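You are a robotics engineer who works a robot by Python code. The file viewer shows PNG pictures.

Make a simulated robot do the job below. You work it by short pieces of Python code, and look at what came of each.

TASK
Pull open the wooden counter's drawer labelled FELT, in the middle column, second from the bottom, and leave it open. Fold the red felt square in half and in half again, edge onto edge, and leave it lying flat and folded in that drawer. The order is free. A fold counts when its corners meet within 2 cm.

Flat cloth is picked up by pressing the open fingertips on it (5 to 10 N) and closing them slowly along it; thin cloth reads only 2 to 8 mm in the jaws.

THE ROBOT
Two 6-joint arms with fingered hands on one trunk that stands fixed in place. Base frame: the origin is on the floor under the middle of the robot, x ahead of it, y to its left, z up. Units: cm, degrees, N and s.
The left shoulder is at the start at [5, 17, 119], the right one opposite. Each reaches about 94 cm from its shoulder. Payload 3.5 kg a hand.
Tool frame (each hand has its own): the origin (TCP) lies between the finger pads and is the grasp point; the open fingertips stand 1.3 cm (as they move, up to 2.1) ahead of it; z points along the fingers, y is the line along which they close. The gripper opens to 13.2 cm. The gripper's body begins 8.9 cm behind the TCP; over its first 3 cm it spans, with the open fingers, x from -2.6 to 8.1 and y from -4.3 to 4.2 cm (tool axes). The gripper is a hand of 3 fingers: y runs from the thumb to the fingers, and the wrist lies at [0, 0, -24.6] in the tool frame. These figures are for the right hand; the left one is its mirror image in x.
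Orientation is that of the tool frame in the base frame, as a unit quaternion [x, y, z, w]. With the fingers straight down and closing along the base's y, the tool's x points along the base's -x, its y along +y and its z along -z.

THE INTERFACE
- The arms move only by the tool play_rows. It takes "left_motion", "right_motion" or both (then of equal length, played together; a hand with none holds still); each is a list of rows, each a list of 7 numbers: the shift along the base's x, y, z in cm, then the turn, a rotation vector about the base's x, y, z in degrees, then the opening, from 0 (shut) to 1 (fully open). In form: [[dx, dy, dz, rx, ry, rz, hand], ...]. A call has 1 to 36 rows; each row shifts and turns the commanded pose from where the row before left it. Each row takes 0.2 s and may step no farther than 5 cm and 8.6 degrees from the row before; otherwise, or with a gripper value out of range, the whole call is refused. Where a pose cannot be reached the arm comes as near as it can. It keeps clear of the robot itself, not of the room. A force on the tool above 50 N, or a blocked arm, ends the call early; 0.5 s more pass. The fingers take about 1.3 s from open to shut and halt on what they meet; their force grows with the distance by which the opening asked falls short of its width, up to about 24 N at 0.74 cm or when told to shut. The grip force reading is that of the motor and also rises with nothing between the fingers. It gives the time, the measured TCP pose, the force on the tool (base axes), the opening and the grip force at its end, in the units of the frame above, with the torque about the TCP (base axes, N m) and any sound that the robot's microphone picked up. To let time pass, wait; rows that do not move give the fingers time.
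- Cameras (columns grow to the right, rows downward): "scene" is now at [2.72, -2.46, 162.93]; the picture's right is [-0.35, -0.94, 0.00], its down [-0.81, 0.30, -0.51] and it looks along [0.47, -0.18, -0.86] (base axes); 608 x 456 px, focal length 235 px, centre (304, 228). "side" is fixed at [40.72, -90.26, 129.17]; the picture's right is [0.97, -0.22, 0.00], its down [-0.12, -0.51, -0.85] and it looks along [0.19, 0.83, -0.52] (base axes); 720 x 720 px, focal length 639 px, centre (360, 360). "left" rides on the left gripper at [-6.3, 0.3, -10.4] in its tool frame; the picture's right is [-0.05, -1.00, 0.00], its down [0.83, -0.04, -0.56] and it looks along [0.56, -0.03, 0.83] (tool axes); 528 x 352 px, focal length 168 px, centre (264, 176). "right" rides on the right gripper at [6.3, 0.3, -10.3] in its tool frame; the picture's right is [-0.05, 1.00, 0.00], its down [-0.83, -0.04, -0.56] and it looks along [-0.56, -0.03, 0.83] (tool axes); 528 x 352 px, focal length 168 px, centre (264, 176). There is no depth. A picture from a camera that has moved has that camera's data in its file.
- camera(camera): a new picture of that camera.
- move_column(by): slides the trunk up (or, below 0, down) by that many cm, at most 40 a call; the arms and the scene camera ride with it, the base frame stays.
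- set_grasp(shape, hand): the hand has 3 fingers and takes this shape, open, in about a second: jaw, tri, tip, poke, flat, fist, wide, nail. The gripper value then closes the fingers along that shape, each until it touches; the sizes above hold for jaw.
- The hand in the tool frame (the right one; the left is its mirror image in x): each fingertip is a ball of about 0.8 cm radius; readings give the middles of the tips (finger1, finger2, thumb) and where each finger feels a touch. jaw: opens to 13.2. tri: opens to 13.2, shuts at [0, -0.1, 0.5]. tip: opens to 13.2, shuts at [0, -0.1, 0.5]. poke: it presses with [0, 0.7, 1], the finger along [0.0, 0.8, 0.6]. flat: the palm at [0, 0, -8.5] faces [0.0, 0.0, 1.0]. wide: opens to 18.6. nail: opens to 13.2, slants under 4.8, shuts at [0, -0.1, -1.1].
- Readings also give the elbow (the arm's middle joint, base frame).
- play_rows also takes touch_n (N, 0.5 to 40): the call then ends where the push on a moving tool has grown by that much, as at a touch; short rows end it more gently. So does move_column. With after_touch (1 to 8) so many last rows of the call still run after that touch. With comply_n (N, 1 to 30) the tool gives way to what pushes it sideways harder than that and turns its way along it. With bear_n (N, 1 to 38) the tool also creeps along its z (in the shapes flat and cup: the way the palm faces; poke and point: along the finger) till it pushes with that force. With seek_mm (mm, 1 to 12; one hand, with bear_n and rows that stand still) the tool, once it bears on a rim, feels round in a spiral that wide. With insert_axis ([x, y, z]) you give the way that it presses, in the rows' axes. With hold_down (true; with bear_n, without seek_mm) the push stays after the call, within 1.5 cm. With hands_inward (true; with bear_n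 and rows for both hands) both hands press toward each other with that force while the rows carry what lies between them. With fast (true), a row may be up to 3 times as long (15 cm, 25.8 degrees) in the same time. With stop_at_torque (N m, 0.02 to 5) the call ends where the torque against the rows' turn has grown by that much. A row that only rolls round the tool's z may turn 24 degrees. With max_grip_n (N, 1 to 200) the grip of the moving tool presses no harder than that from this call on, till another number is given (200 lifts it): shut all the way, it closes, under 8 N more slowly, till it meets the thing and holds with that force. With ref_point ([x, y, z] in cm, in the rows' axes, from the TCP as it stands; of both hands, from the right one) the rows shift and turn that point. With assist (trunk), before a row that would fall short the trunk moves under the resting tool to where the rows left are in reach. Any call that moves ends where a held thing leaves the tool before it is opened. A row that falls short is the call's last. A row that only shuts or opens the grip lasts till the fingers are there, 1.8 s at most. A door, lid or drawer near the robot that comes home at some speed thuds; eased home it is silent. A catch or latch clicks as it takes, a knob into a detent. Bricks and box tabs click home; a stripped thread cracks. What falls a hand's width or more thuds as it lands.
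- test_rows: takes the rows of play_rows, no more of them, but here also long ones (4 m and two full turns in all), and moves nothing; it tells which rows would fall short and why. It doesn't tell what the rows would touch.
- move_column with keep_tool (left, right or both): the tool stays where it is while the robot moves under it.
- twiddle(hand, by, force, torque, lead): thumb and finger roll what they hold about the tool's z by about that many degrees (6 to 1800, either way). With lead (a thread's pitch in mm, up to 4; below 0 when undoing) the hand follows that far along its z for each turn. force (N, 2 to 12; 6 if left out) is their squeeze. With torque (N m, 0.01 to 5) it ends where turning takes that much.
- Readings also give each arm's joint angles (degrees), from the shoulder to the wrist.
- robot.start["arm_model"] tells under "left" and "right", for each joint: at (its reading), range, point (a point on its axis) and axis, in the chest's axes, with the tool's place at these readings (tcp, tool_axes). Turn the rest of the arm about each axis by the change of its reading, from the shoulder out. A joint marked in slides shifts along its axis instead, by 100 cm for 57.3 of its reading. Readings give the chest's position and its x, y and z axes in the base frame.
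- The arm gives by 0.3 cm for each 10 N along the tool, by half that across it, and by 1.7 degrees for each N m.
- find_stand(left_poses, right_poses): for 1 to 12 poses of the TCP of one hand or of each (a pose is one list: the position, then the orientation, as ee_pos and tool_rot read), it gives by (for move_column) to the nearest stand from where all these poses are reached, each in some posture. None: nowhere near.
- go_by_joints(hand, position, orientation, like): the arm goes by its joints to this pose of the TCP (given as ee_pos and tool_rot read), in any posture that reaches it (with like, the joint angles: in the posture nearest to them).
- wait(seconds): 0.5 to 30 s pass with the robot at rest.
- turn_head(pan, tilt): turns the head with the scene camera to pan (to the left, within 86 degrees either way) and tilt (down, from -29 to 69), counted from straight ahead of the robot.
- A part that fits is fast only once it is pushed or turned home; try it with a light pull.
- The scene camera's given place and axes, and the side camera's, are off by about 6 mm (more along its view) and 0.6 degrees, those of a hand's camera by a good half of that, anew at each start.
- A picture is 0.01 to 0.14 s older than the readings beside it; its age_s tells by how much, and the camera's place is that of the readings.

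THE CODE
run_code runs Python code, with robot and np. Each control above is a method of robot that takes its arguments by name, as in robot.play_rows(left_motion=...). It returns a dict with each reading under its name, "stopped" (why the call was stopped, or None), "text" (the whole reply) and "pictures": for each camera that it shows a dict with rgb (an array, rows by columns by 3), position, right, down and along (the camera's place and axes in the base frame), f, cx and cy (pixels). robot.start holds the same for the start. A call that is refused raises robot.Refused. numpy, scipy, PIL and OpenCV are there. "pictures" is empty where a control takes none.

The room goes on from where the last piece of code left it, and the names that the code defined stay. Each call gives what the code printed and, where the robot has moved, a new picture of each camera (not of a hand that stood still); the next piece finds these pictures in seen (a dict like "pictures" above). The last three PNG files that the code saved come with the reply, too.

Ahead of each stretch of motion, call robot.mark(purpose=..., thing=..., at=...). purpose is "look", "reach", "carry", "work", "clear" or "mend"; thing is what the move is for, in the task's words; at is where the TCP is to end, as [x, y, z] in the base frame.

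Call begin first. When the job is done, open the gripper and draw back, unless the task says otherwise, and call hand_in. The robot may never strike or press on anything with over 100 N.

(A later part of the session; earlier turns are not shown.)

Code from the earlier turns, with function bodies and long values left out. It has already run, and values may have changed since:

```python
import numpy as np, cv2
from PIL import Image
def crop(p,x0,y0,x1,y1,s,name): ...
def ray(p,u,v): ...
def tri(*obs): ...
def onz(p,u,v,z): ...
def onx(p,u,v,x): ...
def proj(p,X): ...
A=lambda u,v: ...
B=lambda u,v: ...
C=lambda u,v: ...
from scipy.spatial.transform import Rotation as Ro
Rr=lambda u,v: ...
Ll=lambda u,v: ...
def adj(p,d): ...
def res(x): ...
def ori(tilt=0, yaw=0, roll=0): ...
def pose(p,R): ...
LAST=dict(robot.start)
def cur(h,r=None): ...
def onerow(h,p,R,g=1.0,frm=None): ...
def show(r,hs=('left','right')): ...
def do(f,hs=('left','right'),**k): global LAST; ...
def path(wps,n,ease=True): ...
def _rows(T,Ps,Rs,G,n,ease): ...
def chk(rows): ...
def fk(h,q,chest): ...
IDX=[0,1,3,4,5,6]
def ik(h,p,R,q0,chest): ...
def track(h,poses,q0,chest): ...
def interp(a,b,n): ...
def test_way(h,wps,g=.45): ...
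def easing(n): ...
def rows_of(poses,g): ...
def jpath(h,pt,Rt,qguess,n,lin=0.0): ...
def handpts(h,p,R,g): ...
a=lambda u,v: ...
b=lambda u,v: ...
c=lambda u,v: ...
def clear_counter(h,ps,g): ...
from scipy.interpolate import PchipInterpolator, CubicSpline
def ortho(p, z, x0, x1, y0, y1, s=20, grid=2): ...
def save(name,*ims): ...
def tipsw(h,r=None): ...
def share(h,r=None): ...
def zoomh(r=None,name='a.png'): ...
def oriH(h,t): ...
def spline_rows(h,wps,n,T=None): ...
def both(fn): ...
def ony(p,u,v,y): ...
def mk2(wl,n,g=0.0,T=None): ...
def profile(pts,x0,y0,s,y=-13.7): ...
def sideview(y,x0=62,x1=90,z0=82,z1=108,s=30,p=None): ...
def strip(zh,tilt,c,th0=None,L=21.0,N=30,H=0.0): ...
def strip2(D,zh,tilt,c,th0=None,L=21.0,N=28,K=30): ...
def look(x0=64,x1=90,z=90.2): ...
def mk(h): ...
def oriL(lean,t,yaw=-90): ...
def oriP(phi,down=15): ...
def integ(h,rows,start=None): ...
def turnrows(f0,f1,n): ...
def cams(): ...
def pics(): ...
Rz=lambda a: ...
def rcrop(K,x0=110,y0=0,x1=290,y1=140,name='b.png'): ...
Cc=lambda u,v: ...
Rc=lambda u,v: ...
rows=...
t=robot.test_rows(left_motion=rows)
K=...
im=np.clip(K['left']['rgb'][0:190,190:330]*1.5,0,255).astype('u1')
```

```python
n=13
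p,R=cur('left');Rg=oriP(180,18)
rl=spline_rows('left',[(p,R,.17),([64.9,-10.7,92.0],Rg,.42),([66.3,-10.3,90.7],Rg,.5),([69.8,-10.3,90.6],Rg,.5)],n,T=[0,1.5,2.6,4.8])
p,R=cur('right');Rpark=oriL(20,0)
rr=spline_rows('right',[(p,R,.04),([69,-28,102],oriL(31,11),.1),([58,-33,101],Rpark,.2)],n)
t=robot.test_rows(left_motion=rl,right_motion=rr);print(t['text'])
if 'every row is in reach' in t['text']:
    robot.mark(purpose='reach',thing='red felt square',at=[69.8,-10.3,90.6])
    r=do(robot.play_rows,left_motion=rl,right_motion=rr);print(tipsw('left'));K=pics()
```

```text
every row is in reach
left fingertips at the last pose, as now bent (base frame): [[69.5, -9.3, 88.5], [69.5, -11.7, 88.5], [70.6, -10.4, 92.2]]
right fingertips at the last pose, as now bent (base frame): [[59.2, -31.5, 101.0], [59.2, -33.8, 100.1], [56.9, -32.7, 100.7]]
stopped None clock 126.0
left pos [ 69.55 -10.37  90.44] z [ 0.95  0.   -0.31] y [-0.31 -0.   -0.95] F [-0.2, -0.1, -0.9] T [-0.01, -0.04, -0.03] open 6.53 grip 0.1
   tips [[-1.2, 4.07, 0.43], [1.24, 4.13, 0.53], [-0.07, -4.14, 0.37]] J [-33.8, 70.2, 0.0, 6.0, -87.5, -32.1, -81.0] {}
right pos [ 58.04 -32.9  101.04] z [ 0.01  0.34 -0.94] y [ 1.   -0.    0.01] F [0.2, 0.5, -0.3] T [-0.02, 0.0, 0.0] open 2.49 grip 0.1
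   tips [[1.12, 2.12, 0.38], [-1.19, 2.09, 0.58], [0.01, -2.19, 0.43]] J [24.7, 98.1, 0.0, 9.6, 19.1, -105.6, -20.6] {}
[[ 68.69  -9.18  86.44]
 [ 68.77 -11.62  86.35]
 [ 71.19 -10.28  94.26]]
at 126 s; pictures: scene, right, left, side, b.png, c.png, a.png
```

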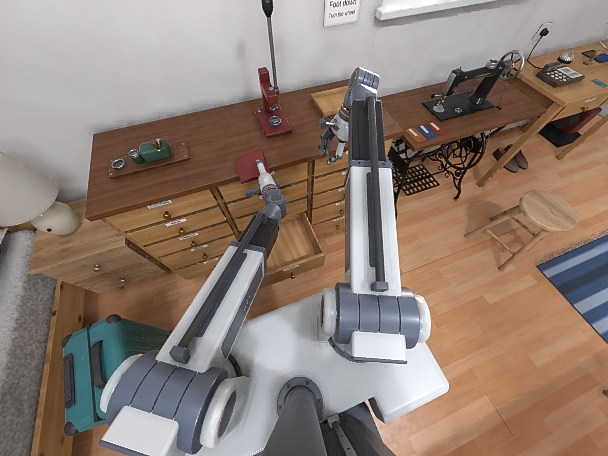

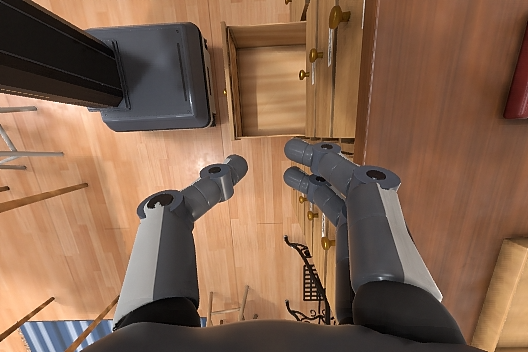

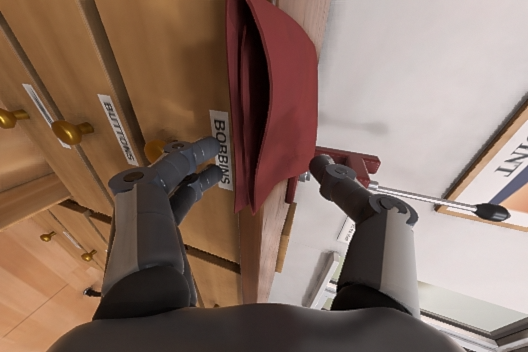

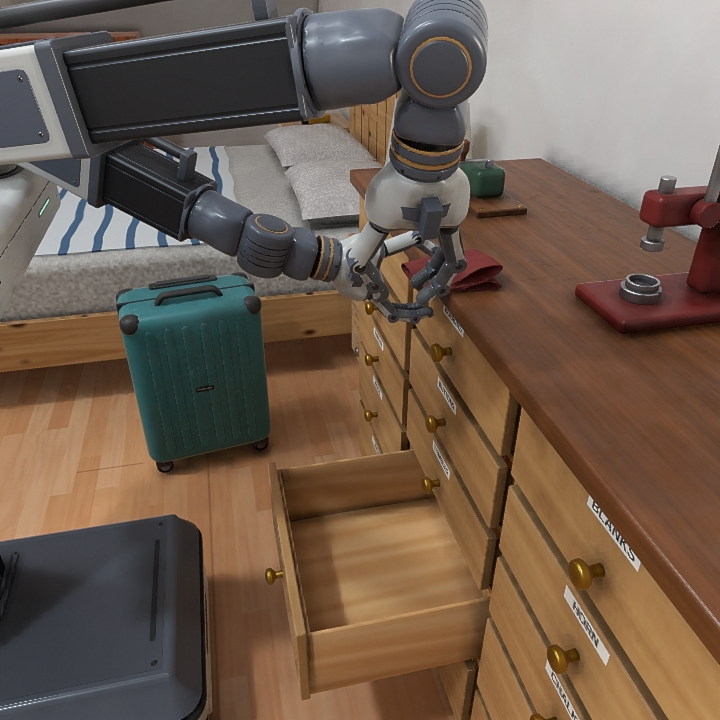

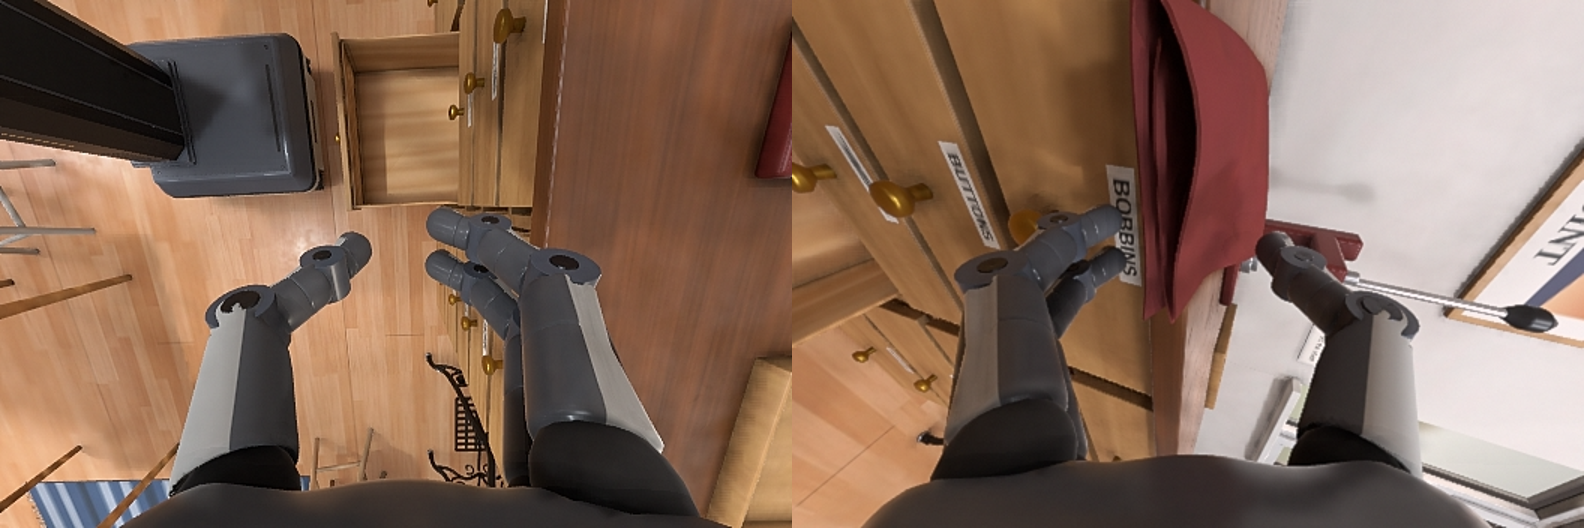

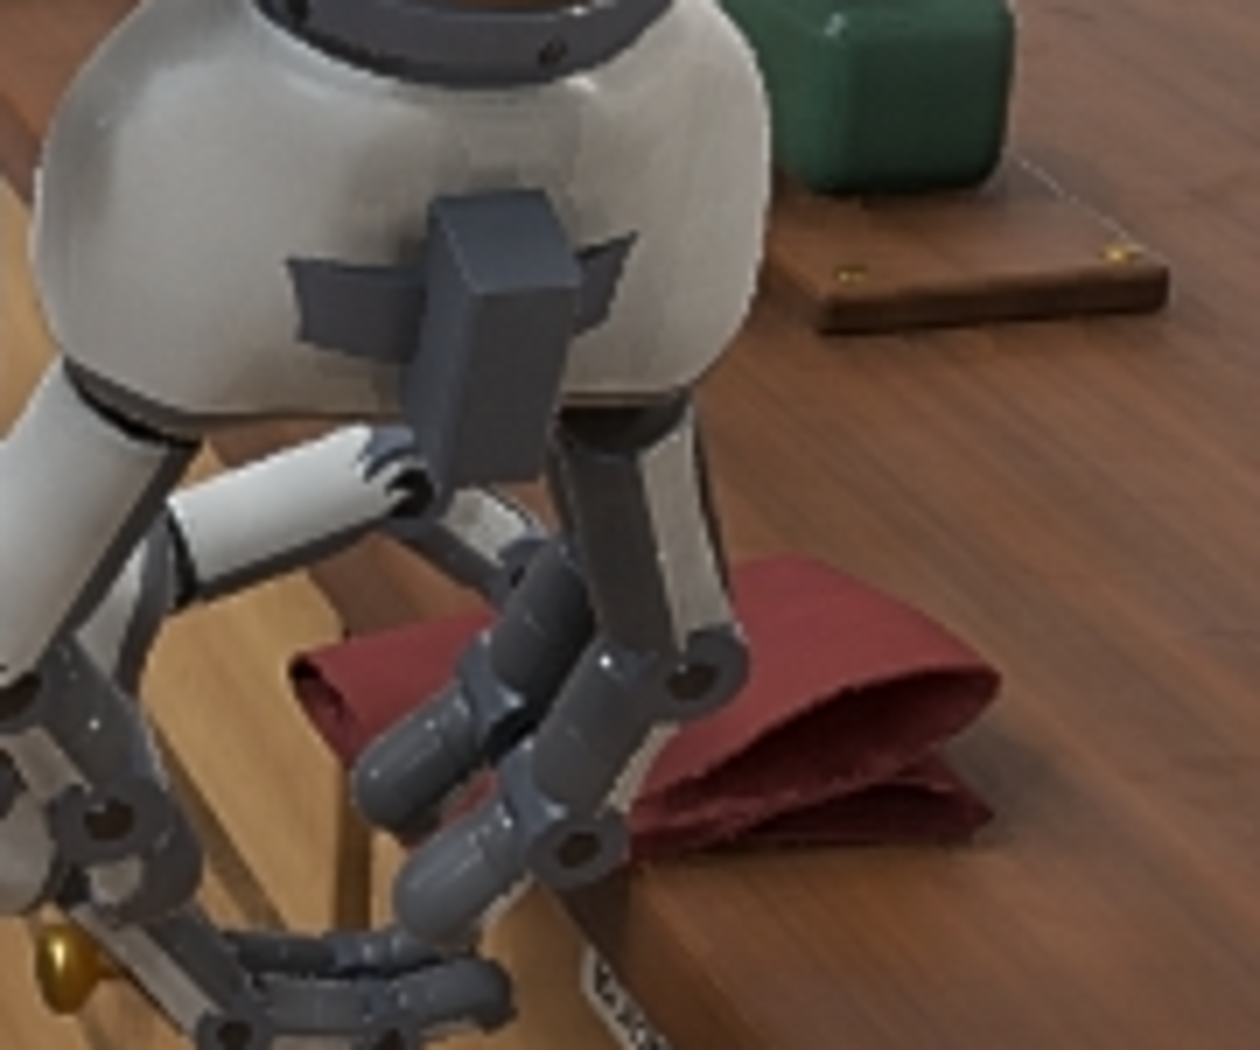

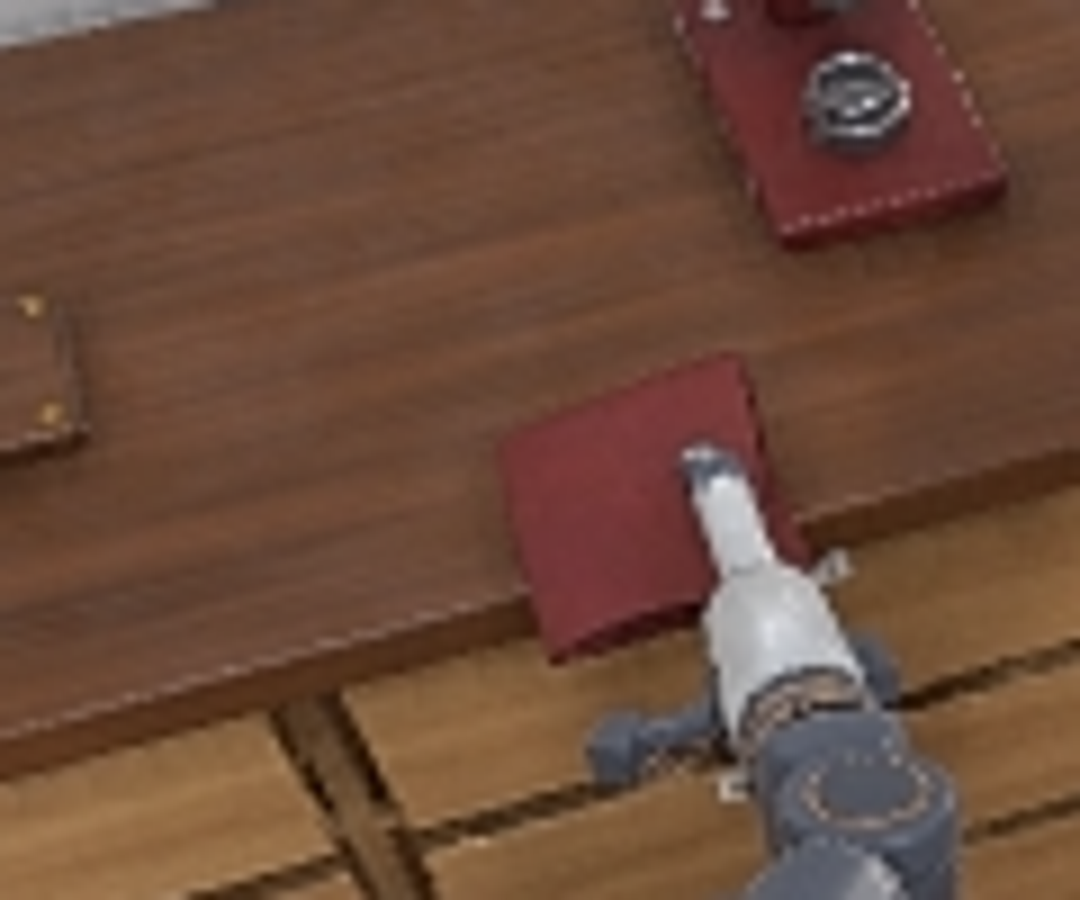

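```python
robot.mark(purpose='reach',thing='red felt square',at=[69.9,-10.3,91.2])
gs=[.42,.34,.26,.18,.11,.05]
rl=[[.3/6,0,.8/6,0,0,0,g] for g in gs]+[[0,0,0,0,0,0,0]]*3
r=do(robot.play_rows,hs=('left',),left_motion=rl,max_grip_n=12);print(tipsw('left'))
K=cams()
im=np.clip(K['left']['rgb'][0:240,180:350]*1.5,0,255).astype('u1');Image.fromarray(im).resize((850,1200),Image.BICUBIC).save('a.png')
```

```text
stopped None clock 128.7
left pos [ 69.75 -10.51  91.15] z [ 0.95  0.   -0.31] y [-0.31 -0.   -0.95] F [-0.2, -0.1, 0.9] T [0.02, 0.0, -0.03] open 0.02 grip 12.2
   tips [[-1.17, 0.9, 0.57], [1.22, 0.84, 0.75], [-0.02, -1.29, 0.53]] J [-33.6, 71.0, 0.0, 6.0, -86.1, -31.9, -82.7] {'left_touch': [None, [0.7, 0.74, 1.6], None]}
[[ 70.01  -9.34  90.11]
 [ 70.21 -11.73  90.12]
 [ 70.65 -10.48  92.21]]
at 129 s; pictures: scene, left, side, a.png
```

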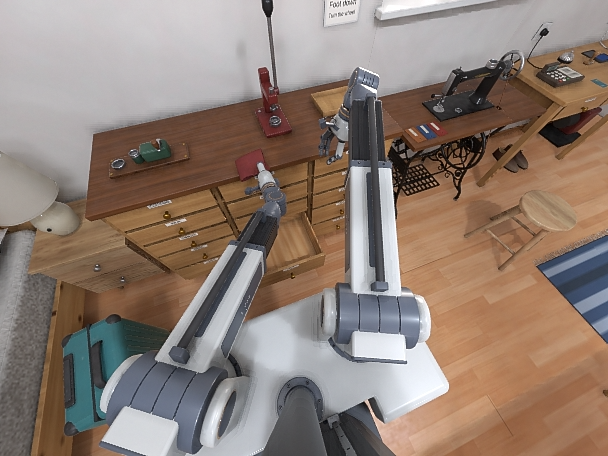

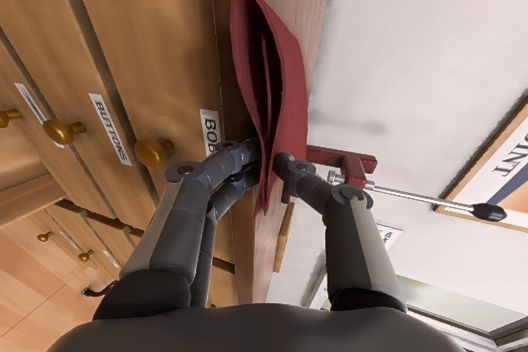

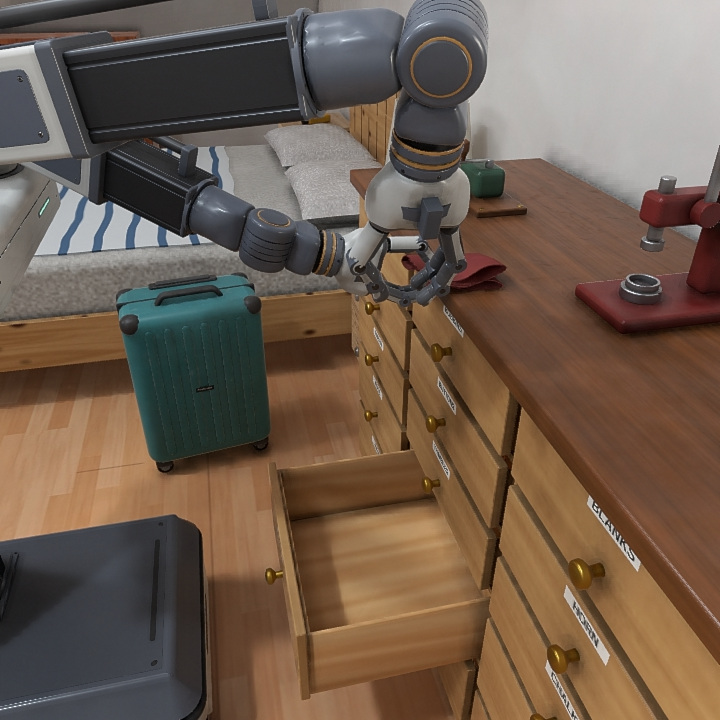

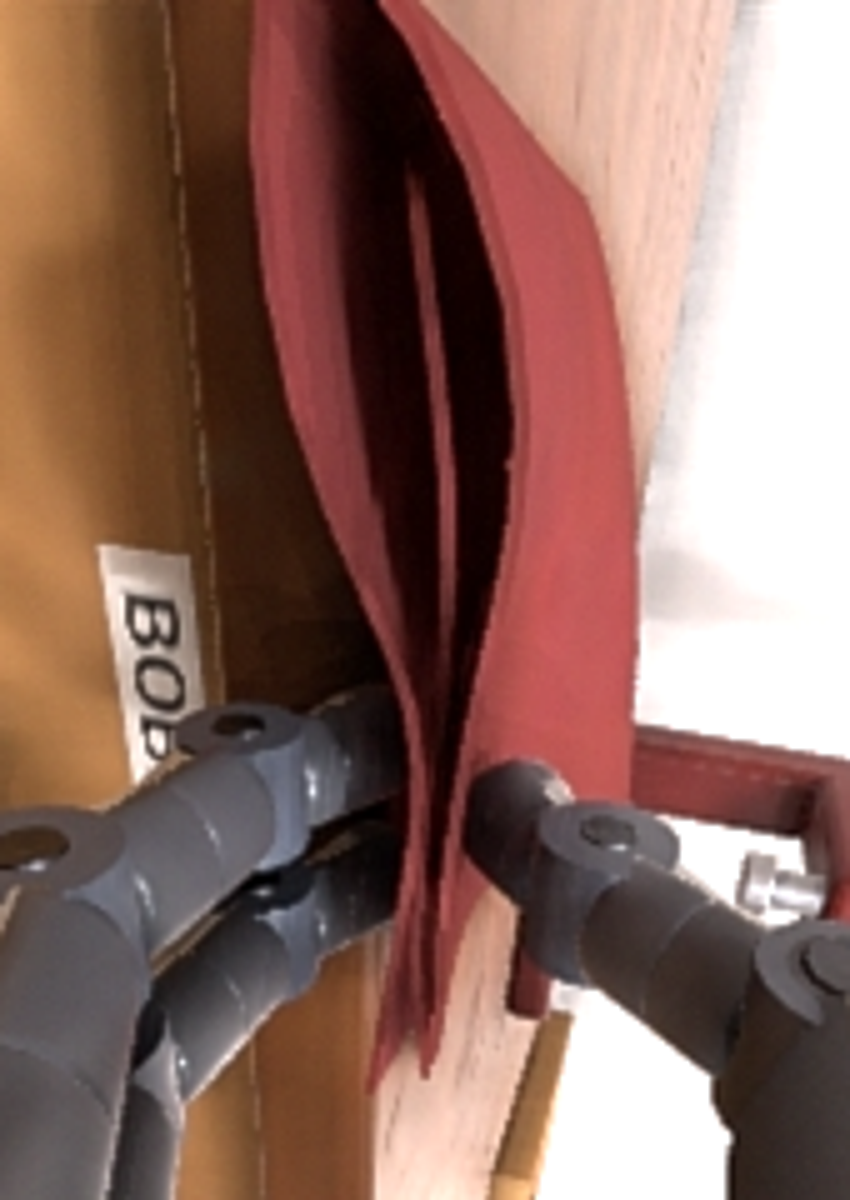

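```python
oriC=lambda yaw,t:Rz(yaw)*oriP(180,90-t)
p,R=cur('left')
W=[(p,R,0),([69.0,-10.5,93.5],oriC(-1,70),0),([65,-11,96.5],oriC(-14,62),0),([59.5,-13,95.5],oriC(-48,55),0),([57.5,-17,89],oriC(-90,48),0)]
rl=spline_rows('left',W,22,T=[0,1.4,3.8,7.5,12]);print(chk(rl))
ps=integ('left',rl);Q=track('left',ps,LAST['left_joint angles'],LAST['chest position']);print(Q[::2][:,IDX].round(0))
ch2=np.array(LAST['chest position'])-[0,0,30]
print(track('left',[(np.array([57.5,-17,59]),oriC(-90,48)),(np.array([57.5,-18,41]),oriC(-90,44)),(np.array([57.5,-13.5,33.9]),oriC(-90,42)),(np.array([57.5,-8.5,34.5]),oriC(-90,30))],Q[-1],ch2)[:,IDX].round(0))
t=robot.test_rows(left_motion=rl);print(t['text'])
if 'every row is in reach' in t['text']:
    robot.mark(purpose='carry',thing='red felt square',at=[57.5,-17,59])
    r=do(robot.play_rows,hs=('left',),left_motion=rl)
    K=cams();crop(K['side'],260,170,520,400,4,'c.png')
```

```text
(np.float64(1.43), np.float64(5.62))
[[ -34.   71.    6.  -85.  -32.  -84.]
 [ -33.   74.    5.  -79.  -31.  -91.]
 [ -32.   77.    4.  -63.  -26. -109.]
 [ -30.   80.    2.  -41.  -24. -133.]
 [ -27.   80.    1.  -10.  -21. -169.]
 [ -24.   81.    1.   20.  -25. -204.]
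 [ -21.   82.    1.   37.  -34. -226.]
 [ -18.   82.    2.   45.  -44. -240.]
 [ -17.   81.    4.   48.  -54. -251.]
 [ -16.   80.    6.   50.  -62. -259.]
 [ -16.   79.    8.   49.  -69. -266.]]
[[ -17.   79.    8.   49.  -70. -267.]
 [ -19.   64.   11.   50.  -59. -277.]
 [ -15.   58.   13.   50.  -57. -283.]
 [ -14.   61.   11.   35.  -58. -274.]]
left hand would fall short: row 10, 11, 12, 13, 14, 15, 16, 17, 18, 19, 20, 21 (row 10: joint 6 at its end (1 is at the shoulder); short by 0.7 cm and 4.0 degrees; another posture of the arm reaches the last pose; with assist the robot looks for a place from which the rows are in reach)
left fingertips at the last pose, as now bent (base frame): [[58.9, -16.8, 88.1], [56.5, -16.9, 88.0], [57.7, -18.2, 89.7]]
at 129 s; pictures: scene, side
```

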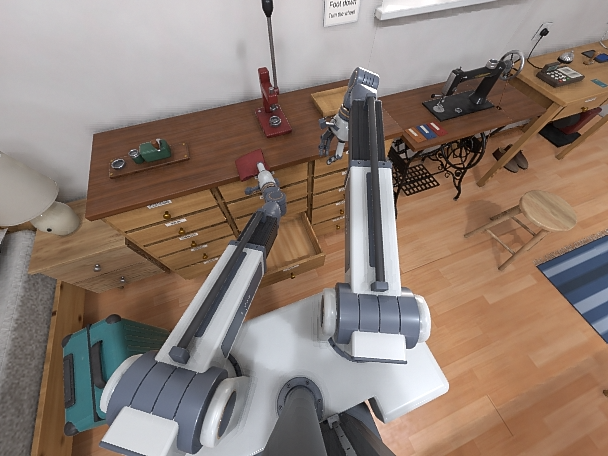

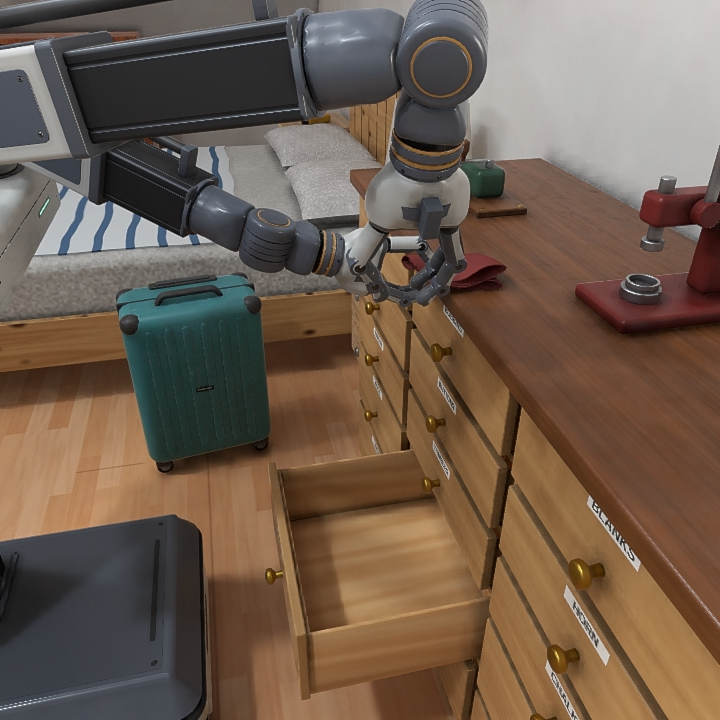

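```python
ch=LAST['chest position'];q0=np.array(LAST['left_joint angles'],float)
q1=ik('left',np.array([68.3,-10.7,94.8]),oriC(-4,72),q0,ch)
q3=ik('left',np.array([57.5,-17,89.]),oriC(-90,50),[-16,79,0,8,-131,70,-87],ch)
q2=np.array([-27,75,0,1.2,-92,0,-82.]);print(q1,q3,fk('left',q2,ch)[0],fk('left',q2,ch)[1].apply([[0,0,1],[0,1,0]]))
n=24;Qs=PchipInterpolator([0,1.8,6,15],np.array([q0,q1,q2,q3]))(15*np.clip(easing(n),0,1))
p0,Ra=cur('left');f0=fk('left',q0,ch);dp=p0-f0[0];dR=(Ra*f0[1].inv());print(dp,np.degrees(dR.as_rotvec()))
ps=[(fk('left',q,ch)[0]+dp*(1-k),Ro.from_rotvec(dR.as_rotvec()*(1-k))*fk('left',q,ch)[1]) for q,k in zip(Qs,easing(n))]
rl=rows_of(ps,[0]*(n+1));print(chk(rl))
for (a,b),q in list(zip(ps,Qs))[::2]:
    far=a+b.apply([[4,0,9.5],[-7.5,0,9.5]]);print(a,'z',b.apply([0,0,1]),'y',b.apply([0,1,0]),'packet xmax',far[:,0].max().round(1),q[4:].round(0))
t=robot.test_rows(left_motion=rl);print(t['text'])
```

```text
[-33.07  74.08   0.     4.37 -81.38 -27.85 -89.95] [ -16.03   78.42    0.      7.92 -128.58   70.38  -88.73] [ 64.09 -13.16  98.25] [[ 0.86 -0.44 -0.26]
 [-0.28  0.02 -0.96]]
[ 0.07 -0.06 -0.16] [0.05 0.09 0.05]
(np.float64(1.43), np.float64(6.21))
[ 69.75 -10.51  91.15] z [ 0.95  0.   -0.31] y [-0.31 -0.   -0.95] packet xmax 78.8 [-86. -32. -83.]
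[ 69.19 -10.55  92.83] z [ 0.95 -0.02 -0.31] y [-0.31  0.01 -0.95] packet xmax 78.4 [-83. -31. -87.]
[ 68.09 -10.8   94.93] z [ 0.95 -0.08 -0.31] y [-0.31  0.02 -0.95] packet xmax 77.7 [-81. -27. -90.]
[ 66.76 -11.11  96.39] z [ 0.94 -0.19 -0.29] y [-0.29 -0.   -0.96] packet xmax 77.0 [-84. -19. -87.]
[ 65.25 -11.9   97.62] z [ 0.91 -0.32 -0.27] y [-0.28 -0.01 -0.96] packet xmax 76.2 [-88.  -9. -84.]
[ 64.04 -13.4   98.18] z [ 0.85 -0.45 -0.26] y [-0.28  0.03 -0.96] packet xmax 75.5 [-92.   1. -82.]
[ 63.   -15.2   98.19] z [ 0.78 -0.57 -0.27] y [-0.26  0.1  -0.96] packet xmax 74.7 [-97.  11. -82.]
[ 61.75 -16.83  97.66] z [ 0.68 -0.67 -0.3 ] y [-0.24  0.18 -0.95] packet xmax 73.4 [-102.   21.  -82.]
[ 60.42 -18.1   96.55] z [ 0.56 -0.75 -0.35] y [-0.21  0.28 -0.94] packet xmax 71.7 [-107.   31.  -83.]
[ 59.15 -18.84  94.86] z [ 0.42 -0.81 -0.42] y [-0.17  0.38 -0.91] packet xmax 69.8 [-112.   42.  -84.]
[ 58.12 -18.84  92.71] z [ 0.26 -0.82 -0.5 ] y [-0.11  0.49 -0.86] packet xmax 67.8 [-118.   53.  -85.]
[ 57.54 -17.92  90.31] z [ 0.09 -0.8  -0.59] y [-0.04  0.59 -0.8 ] packet xmax 65.9 [-125.   64.  -87.]
[ 57.5 -17.   89. ] z [ 0.   -0.77 -0.64] y [-0.    0.64 -0.77] packet xmax 65.0 [-129.   70.  -89.]
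every row is in reach
left fingertips at the last pose, as now bent (base frame): [[58.9, -16.9, 88.1], [56.5, -17.0, 88.0], [57.7, -18.1, 89.8]]
at 129 s; pictures: scene, side
```

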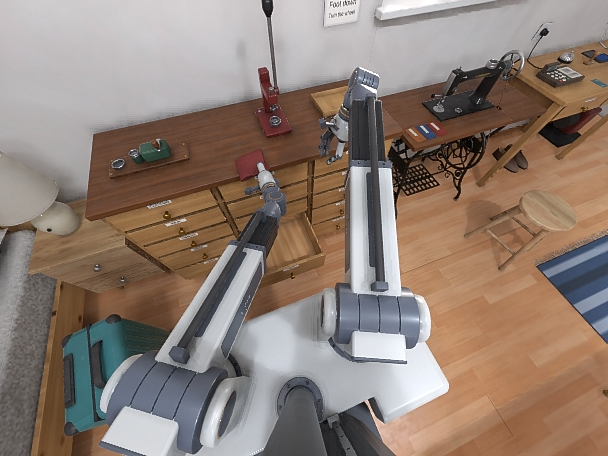

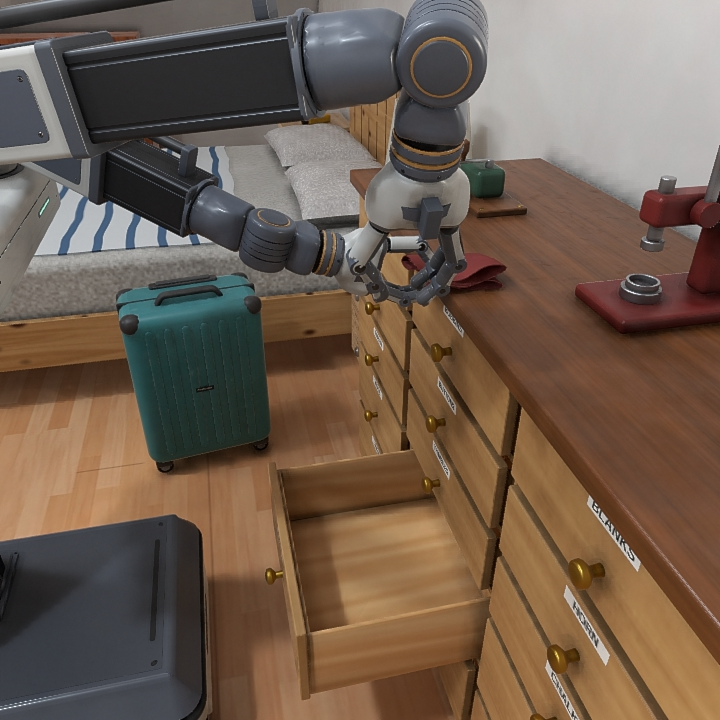

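```python
robot.mark(purpose='carry',thing='red felt square',at=[57.5,-17,59])
r=do(robot.play_rows,hs=('left',),left_motion=rl)
p,R=cur('left')
if r['stopped'] is None and np.linalg.norm(p-[57.5,-17,89])<1 and r['left_grasp_force']>5:
    r=do(robot.move_column,by=-30)
K=cams();crop(K['side'],260,330,500,640,4,'c.png')
```

```text
stopped None clock 134.0
left pos [ 57.71 -17.01  88.98] z [-0.   -0.77 -0.64] y [ 0.    0.64 -0.77] F [-0.2, -0.8, -0.5] T [-0.02, -0.03, 0.02] open 0.02 grip 11.8
   tips [[-1.17, 0.9, 0.57], [1.22, 0.84, 0.75], [-0.01, -1.21, 0.43]] J [-15.9, 78.6, 0.0, 7.9, -128.5, 70.7, -88.6] {}
stopped None clock 138.6
left pos [ 57.54 -17.03  59.14] z [-0.01 -0.77 -0.64] y [-0.    0.64 -0.77] F [0.2, -0.9, -0.5] T [-0.01, 0.02, 0.02] open 0.02 grip 11.7
   tips [[-1.17, 0.9, 0.57], [1.22, 0.84, 0.75], [-0.01, -1.21, 0.43]] J [-16.0, 78.5, 0.0, 7.9, -128.5, 70.6, -88.6] {}
right pos [ 58.04 -32.9   71.09] z [ 0.    0.34 -0.94] y [ 1. -0.  0.] F [0.1, -1.3, -0.1] T [-0.02, 0.01, 0.01] open 2.49 grip 0.1
   tips [[1.12, 2.12, 0.38], [-1.19, 2.09, 0.58], [0.01, -2.19, 0.43]] J [24.7, 98.1, 0.0, 9.6, 19.1, -105.6, -20.6] {}
at 139 s; pictures: scene, right, left, side, c.png
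```

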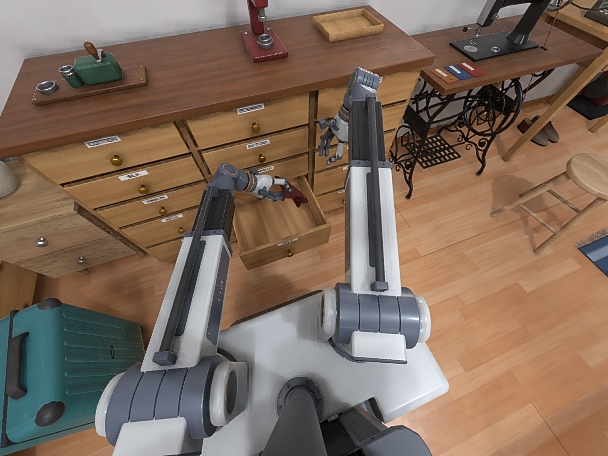

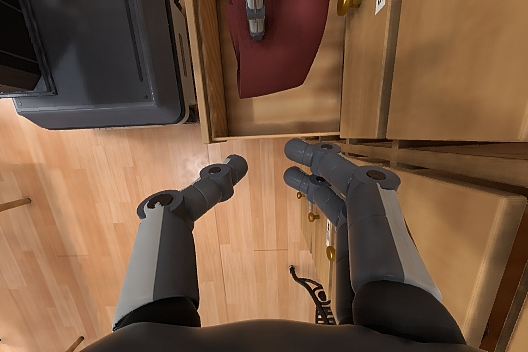

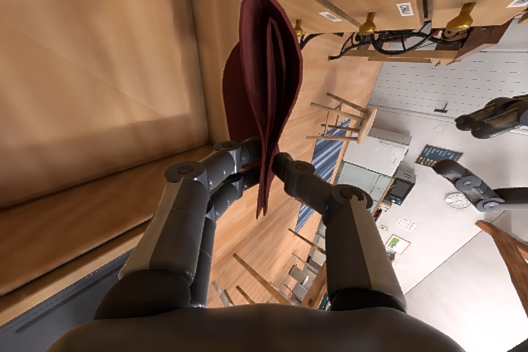

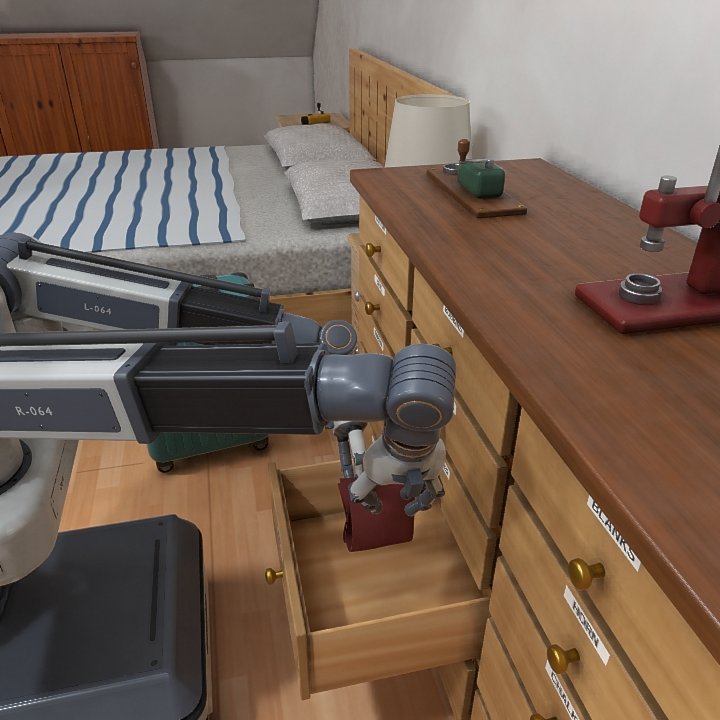

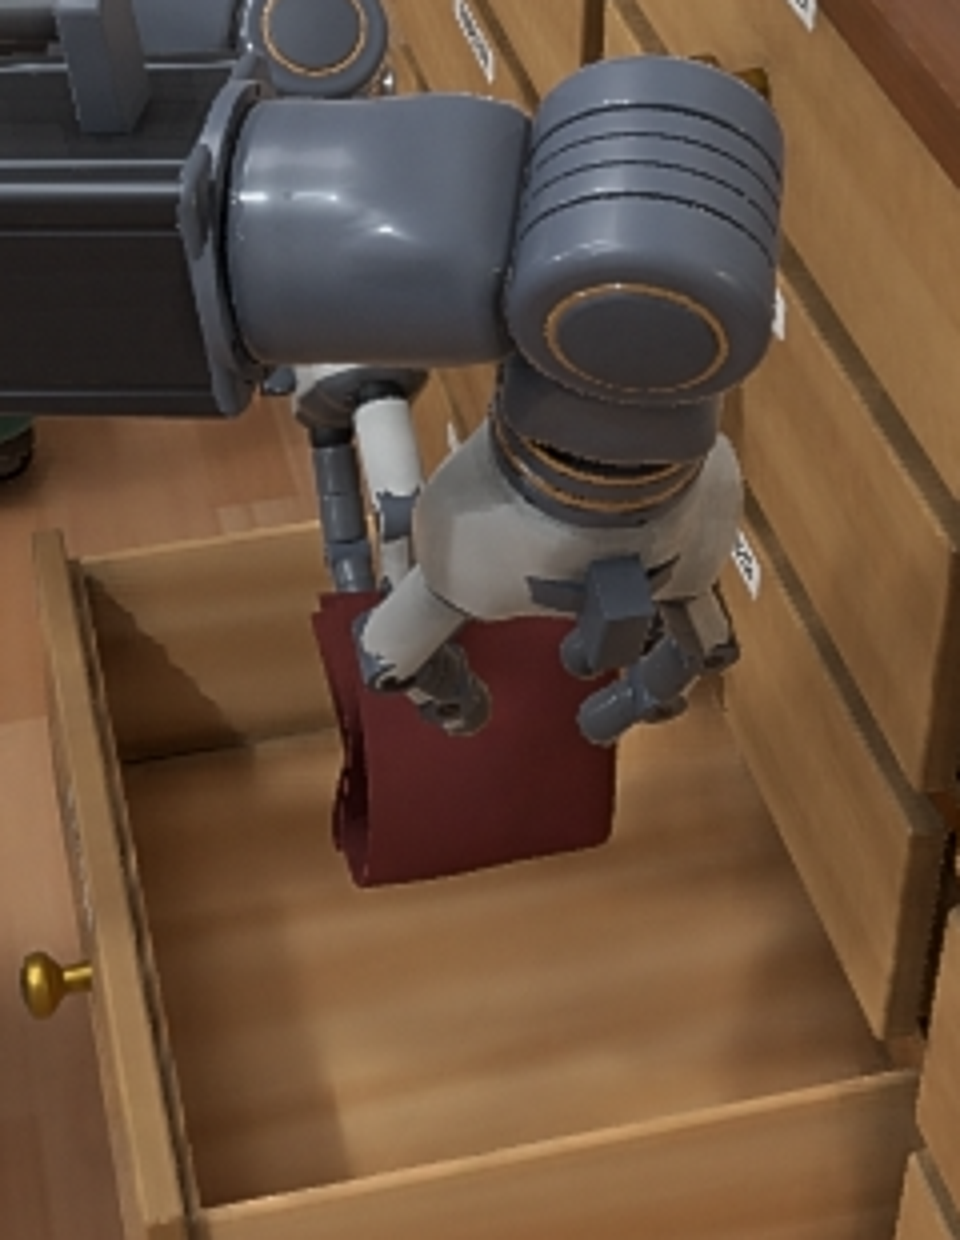

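```python
p,R=cur('left')
W=[(p,R,0),([57.5,-17.5,46],oriC(-90,47),0),([57.5,-17,39.3],oriC(-90,46),0),([57.5,-15.7,36.2],oriC(-90,45),0),([57.5,-14.6,34.6],oriC(-90,45),0)]
rl=spline_rows('left',W,20,T=[0,4.5,7.5,10,12]);print(chk(rl))
t=robot.test_rows(left_motion=rl);print(t['text'])
def pics2():
    K=cams()
    save('b.png',np.array(Image.fromarray(np.clip(K['left']['rgb']*1.3,0,255).astype('u1')).resize((1056,704),Image.BICUBIC)))
    crop(K['side'],290,500,470,660,7,'c.png');crop(K['scene'],230,170,340,260,10,'a.png');return K
if 'every row is in reach' in t['text']:
    robot.mark(purpose='carry',thing='red felt square',at=[57.5,-14.6,34.6])
    r=do(robot.play_rows,hs=('left',),left_motion=rl);print(tipsw('left'));K=pics2()
```

```text
(np.float64(2.08), np.float64(0.45))
every row is in reach
left fingertips at the last pose, as now bent (base frame): [[58.8, -14.3, 33.4], [56.4, -14.5, 33.4], [57.6, -15.7, 35.0]]
stopped None clock 143.0
left pos [ 57.58 -14.62  34.6 ] z [ 0.01 -0.7  -0.71] y [-0.01  0.71 -0.7 ] F [0.3, 0.5, -0.7] T [-0.07, 0.05, 0.01] open 0.02 grip 11.9
   tips [[-1.17, 0.9, 0.57], [1.24, 0.86, 0.76], [-0.01, -1.21, 0.43]] J [-15.2, 57.9, 0.0, 12.6, -126.3, 57.3, -104.9] {}
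[[ 58.75 -14.37  33.56]
 [ 56.34 -14.56  33.45]
 [ 57.6  -15.78  35.15]]
at 143 s; pictures: scene, left, side, b.png, c.png, a.png
```

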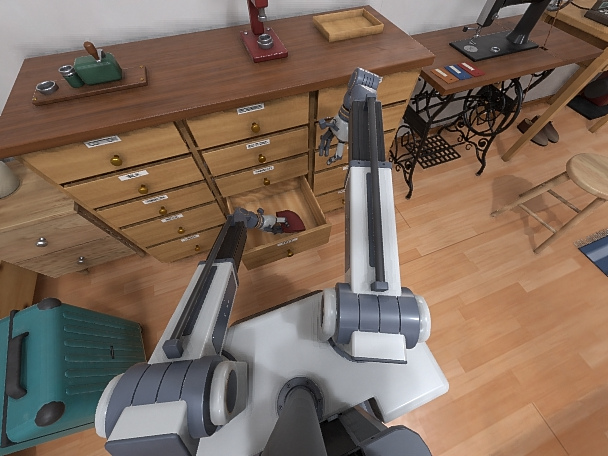

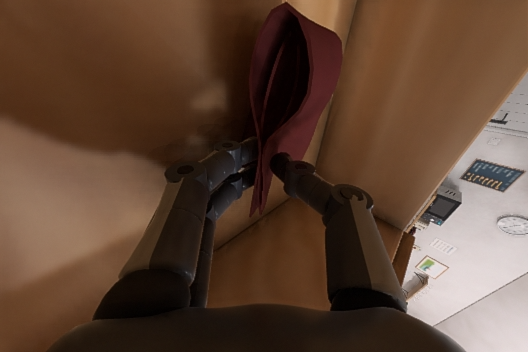

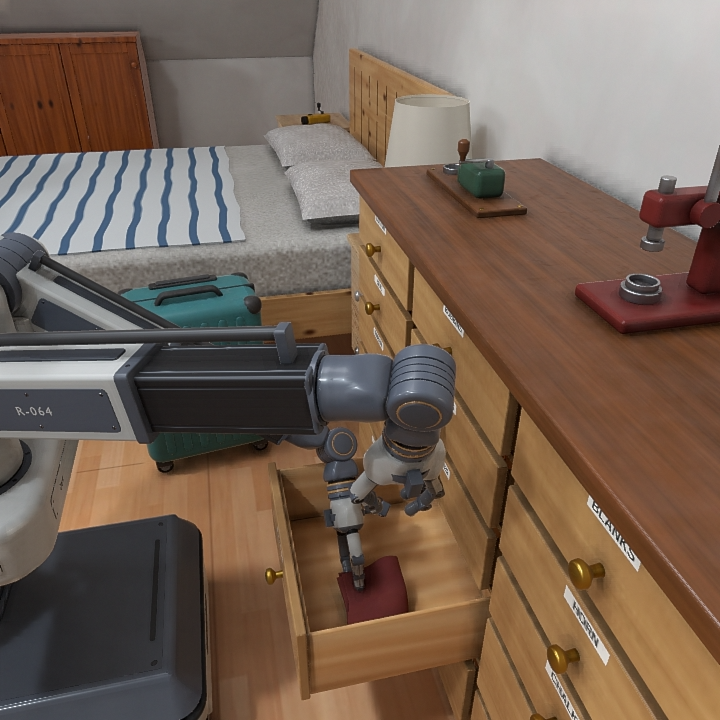

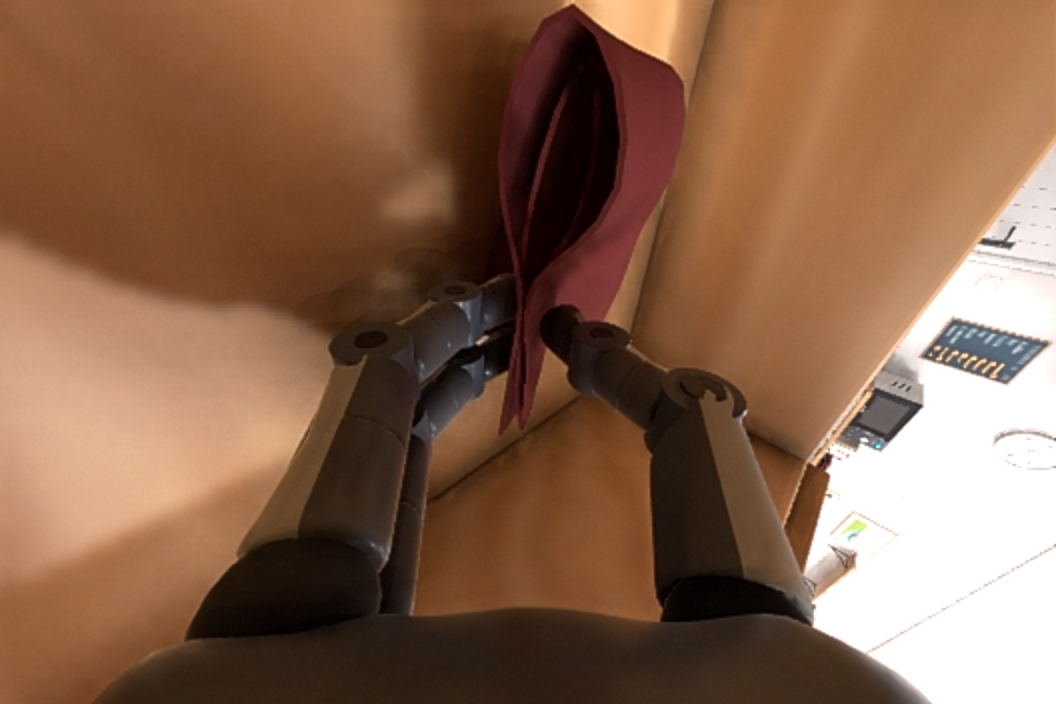

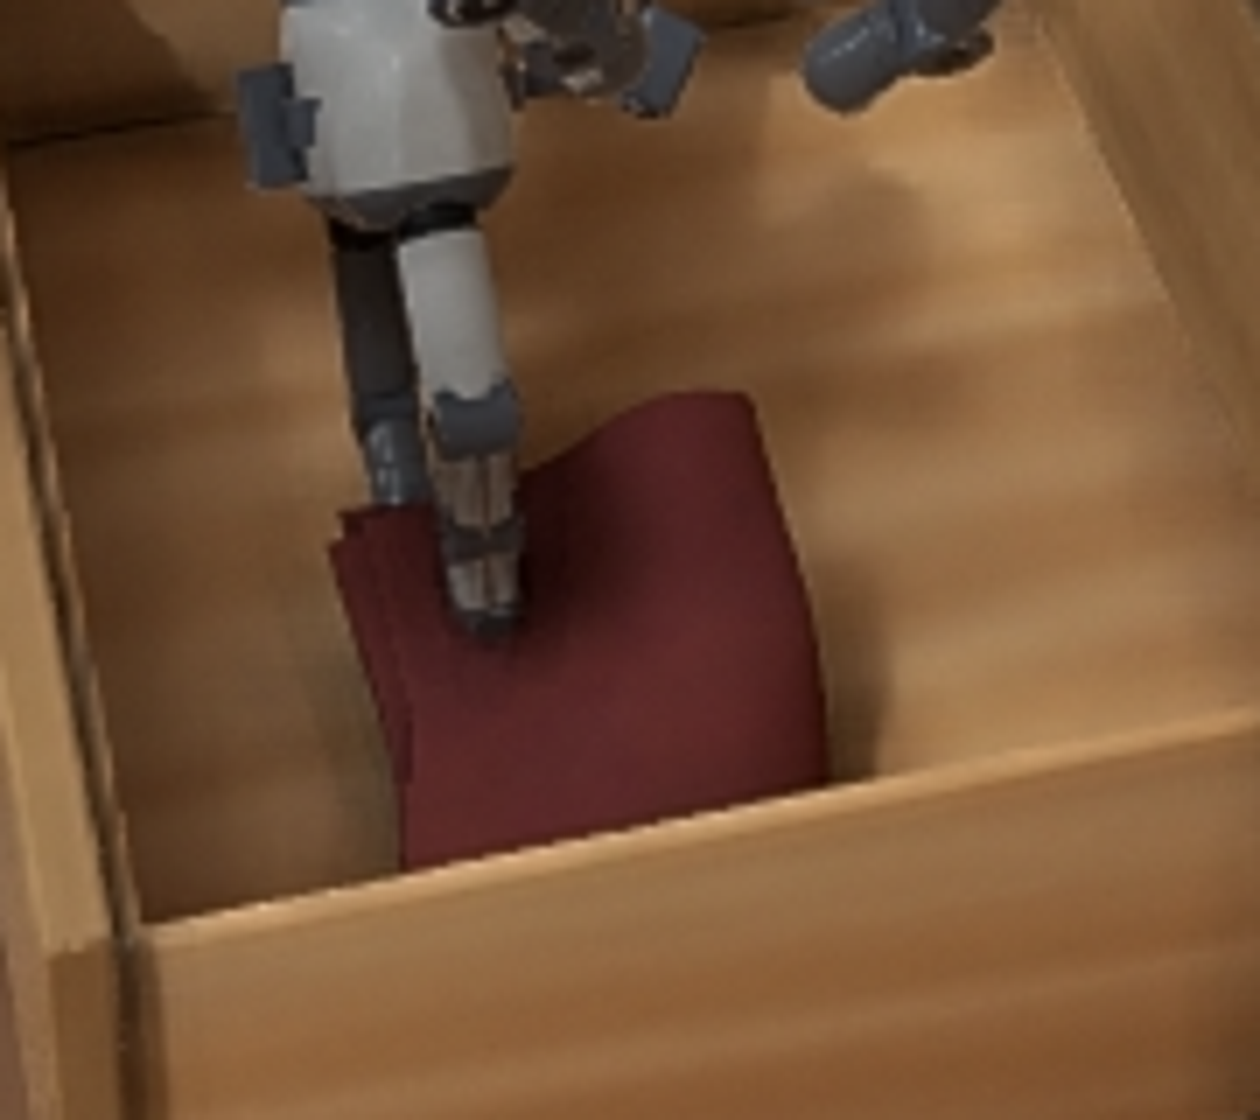

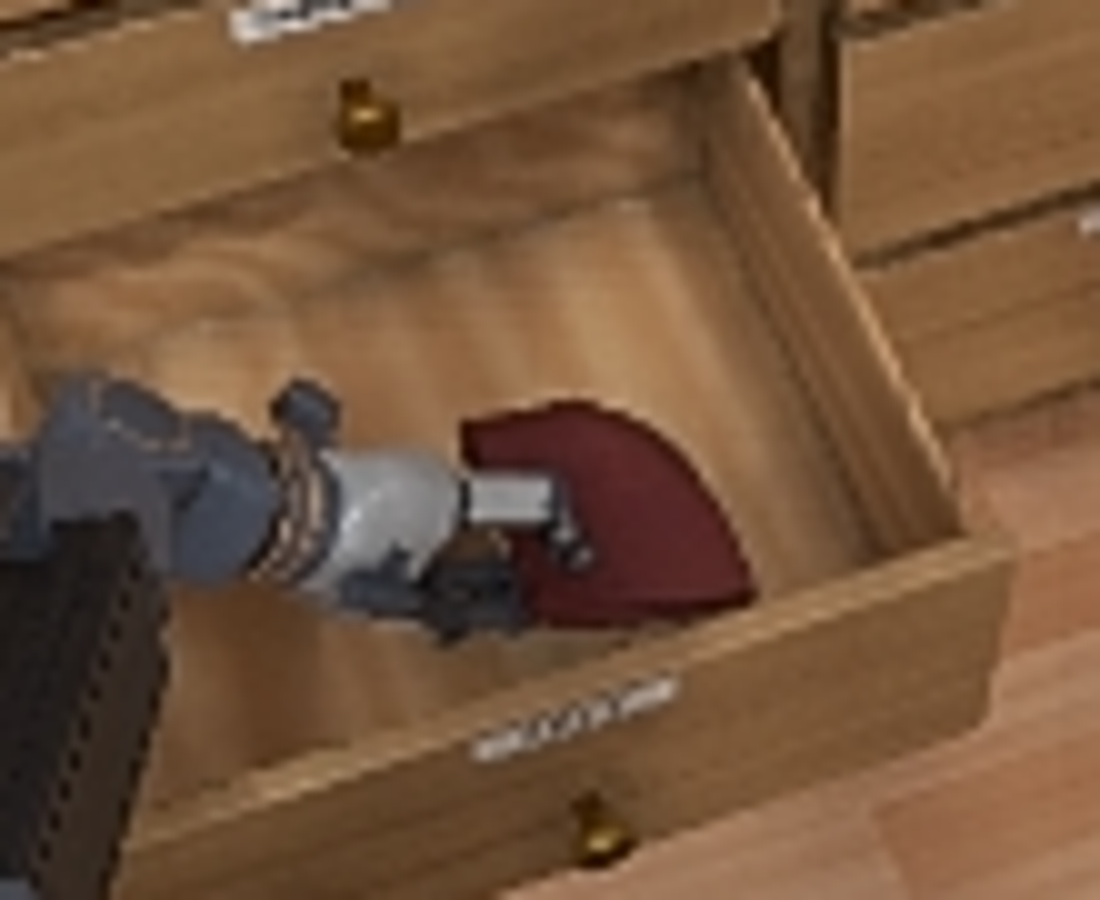

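```python
p,R=cur('left')
rl=[[0,0,.1,0,0,0,.06],[0,0,.15,0,0,0,.12],[0,0,.25,0,0,0,.2],[0,0,0,0,0,0,.2]]
q=p+[0,0,.5]
rl+=spline_rows('left',[(q,R,.2),(q+[0,2.4,0],oriC(-90,38),.2),(q+[0,4.8,.3],oriC(-90,31),.2)],8)
t=robot.test_rows(left_motion=rl);print(t['text'])
if 'every row is in reach' in t['text']:
    robot.mark(purpose='clear',thing='red felt square',at=(q+[0,4.8,.3]).tolist())
    r=do(robot.play_rows,hs=('left',),left_motion=rl);print(tipsw('left'));K=pics2()
```

```text
every row is in reach
left fingertips at the last pose, as now bent (base frame): [[58.8, -9.3, 34.3], [56.4, -9.3, 34.2], [57.6, -11.0, 35.5]]
stopped None clock 145.9
left pos [57.59 -9.69 35.31] z [-0.   -0.52 -0.86] y [ 0.    0.86 -0.52] F [0.6, -0.7, 1.6] T [0.0, -0.03, -0.01] open 2.77 grip 0.0
   tips [[-1.21, 2.22, 0.42], [1.28, 2.09, 0.52], [0.0, -2.17, 0.44]] J [-14.9, 61.3, 0.0, 11.4, -143.9, 58.2, -94.0] {}
[[ 58.8   -8.01  33.8 ]
 [ 56.31  -8.17  33.78]
 [ 57.59 -11.77  36.06]]
at 146 s; pictures: scene, left, side, b.png, c.png, a.png
```

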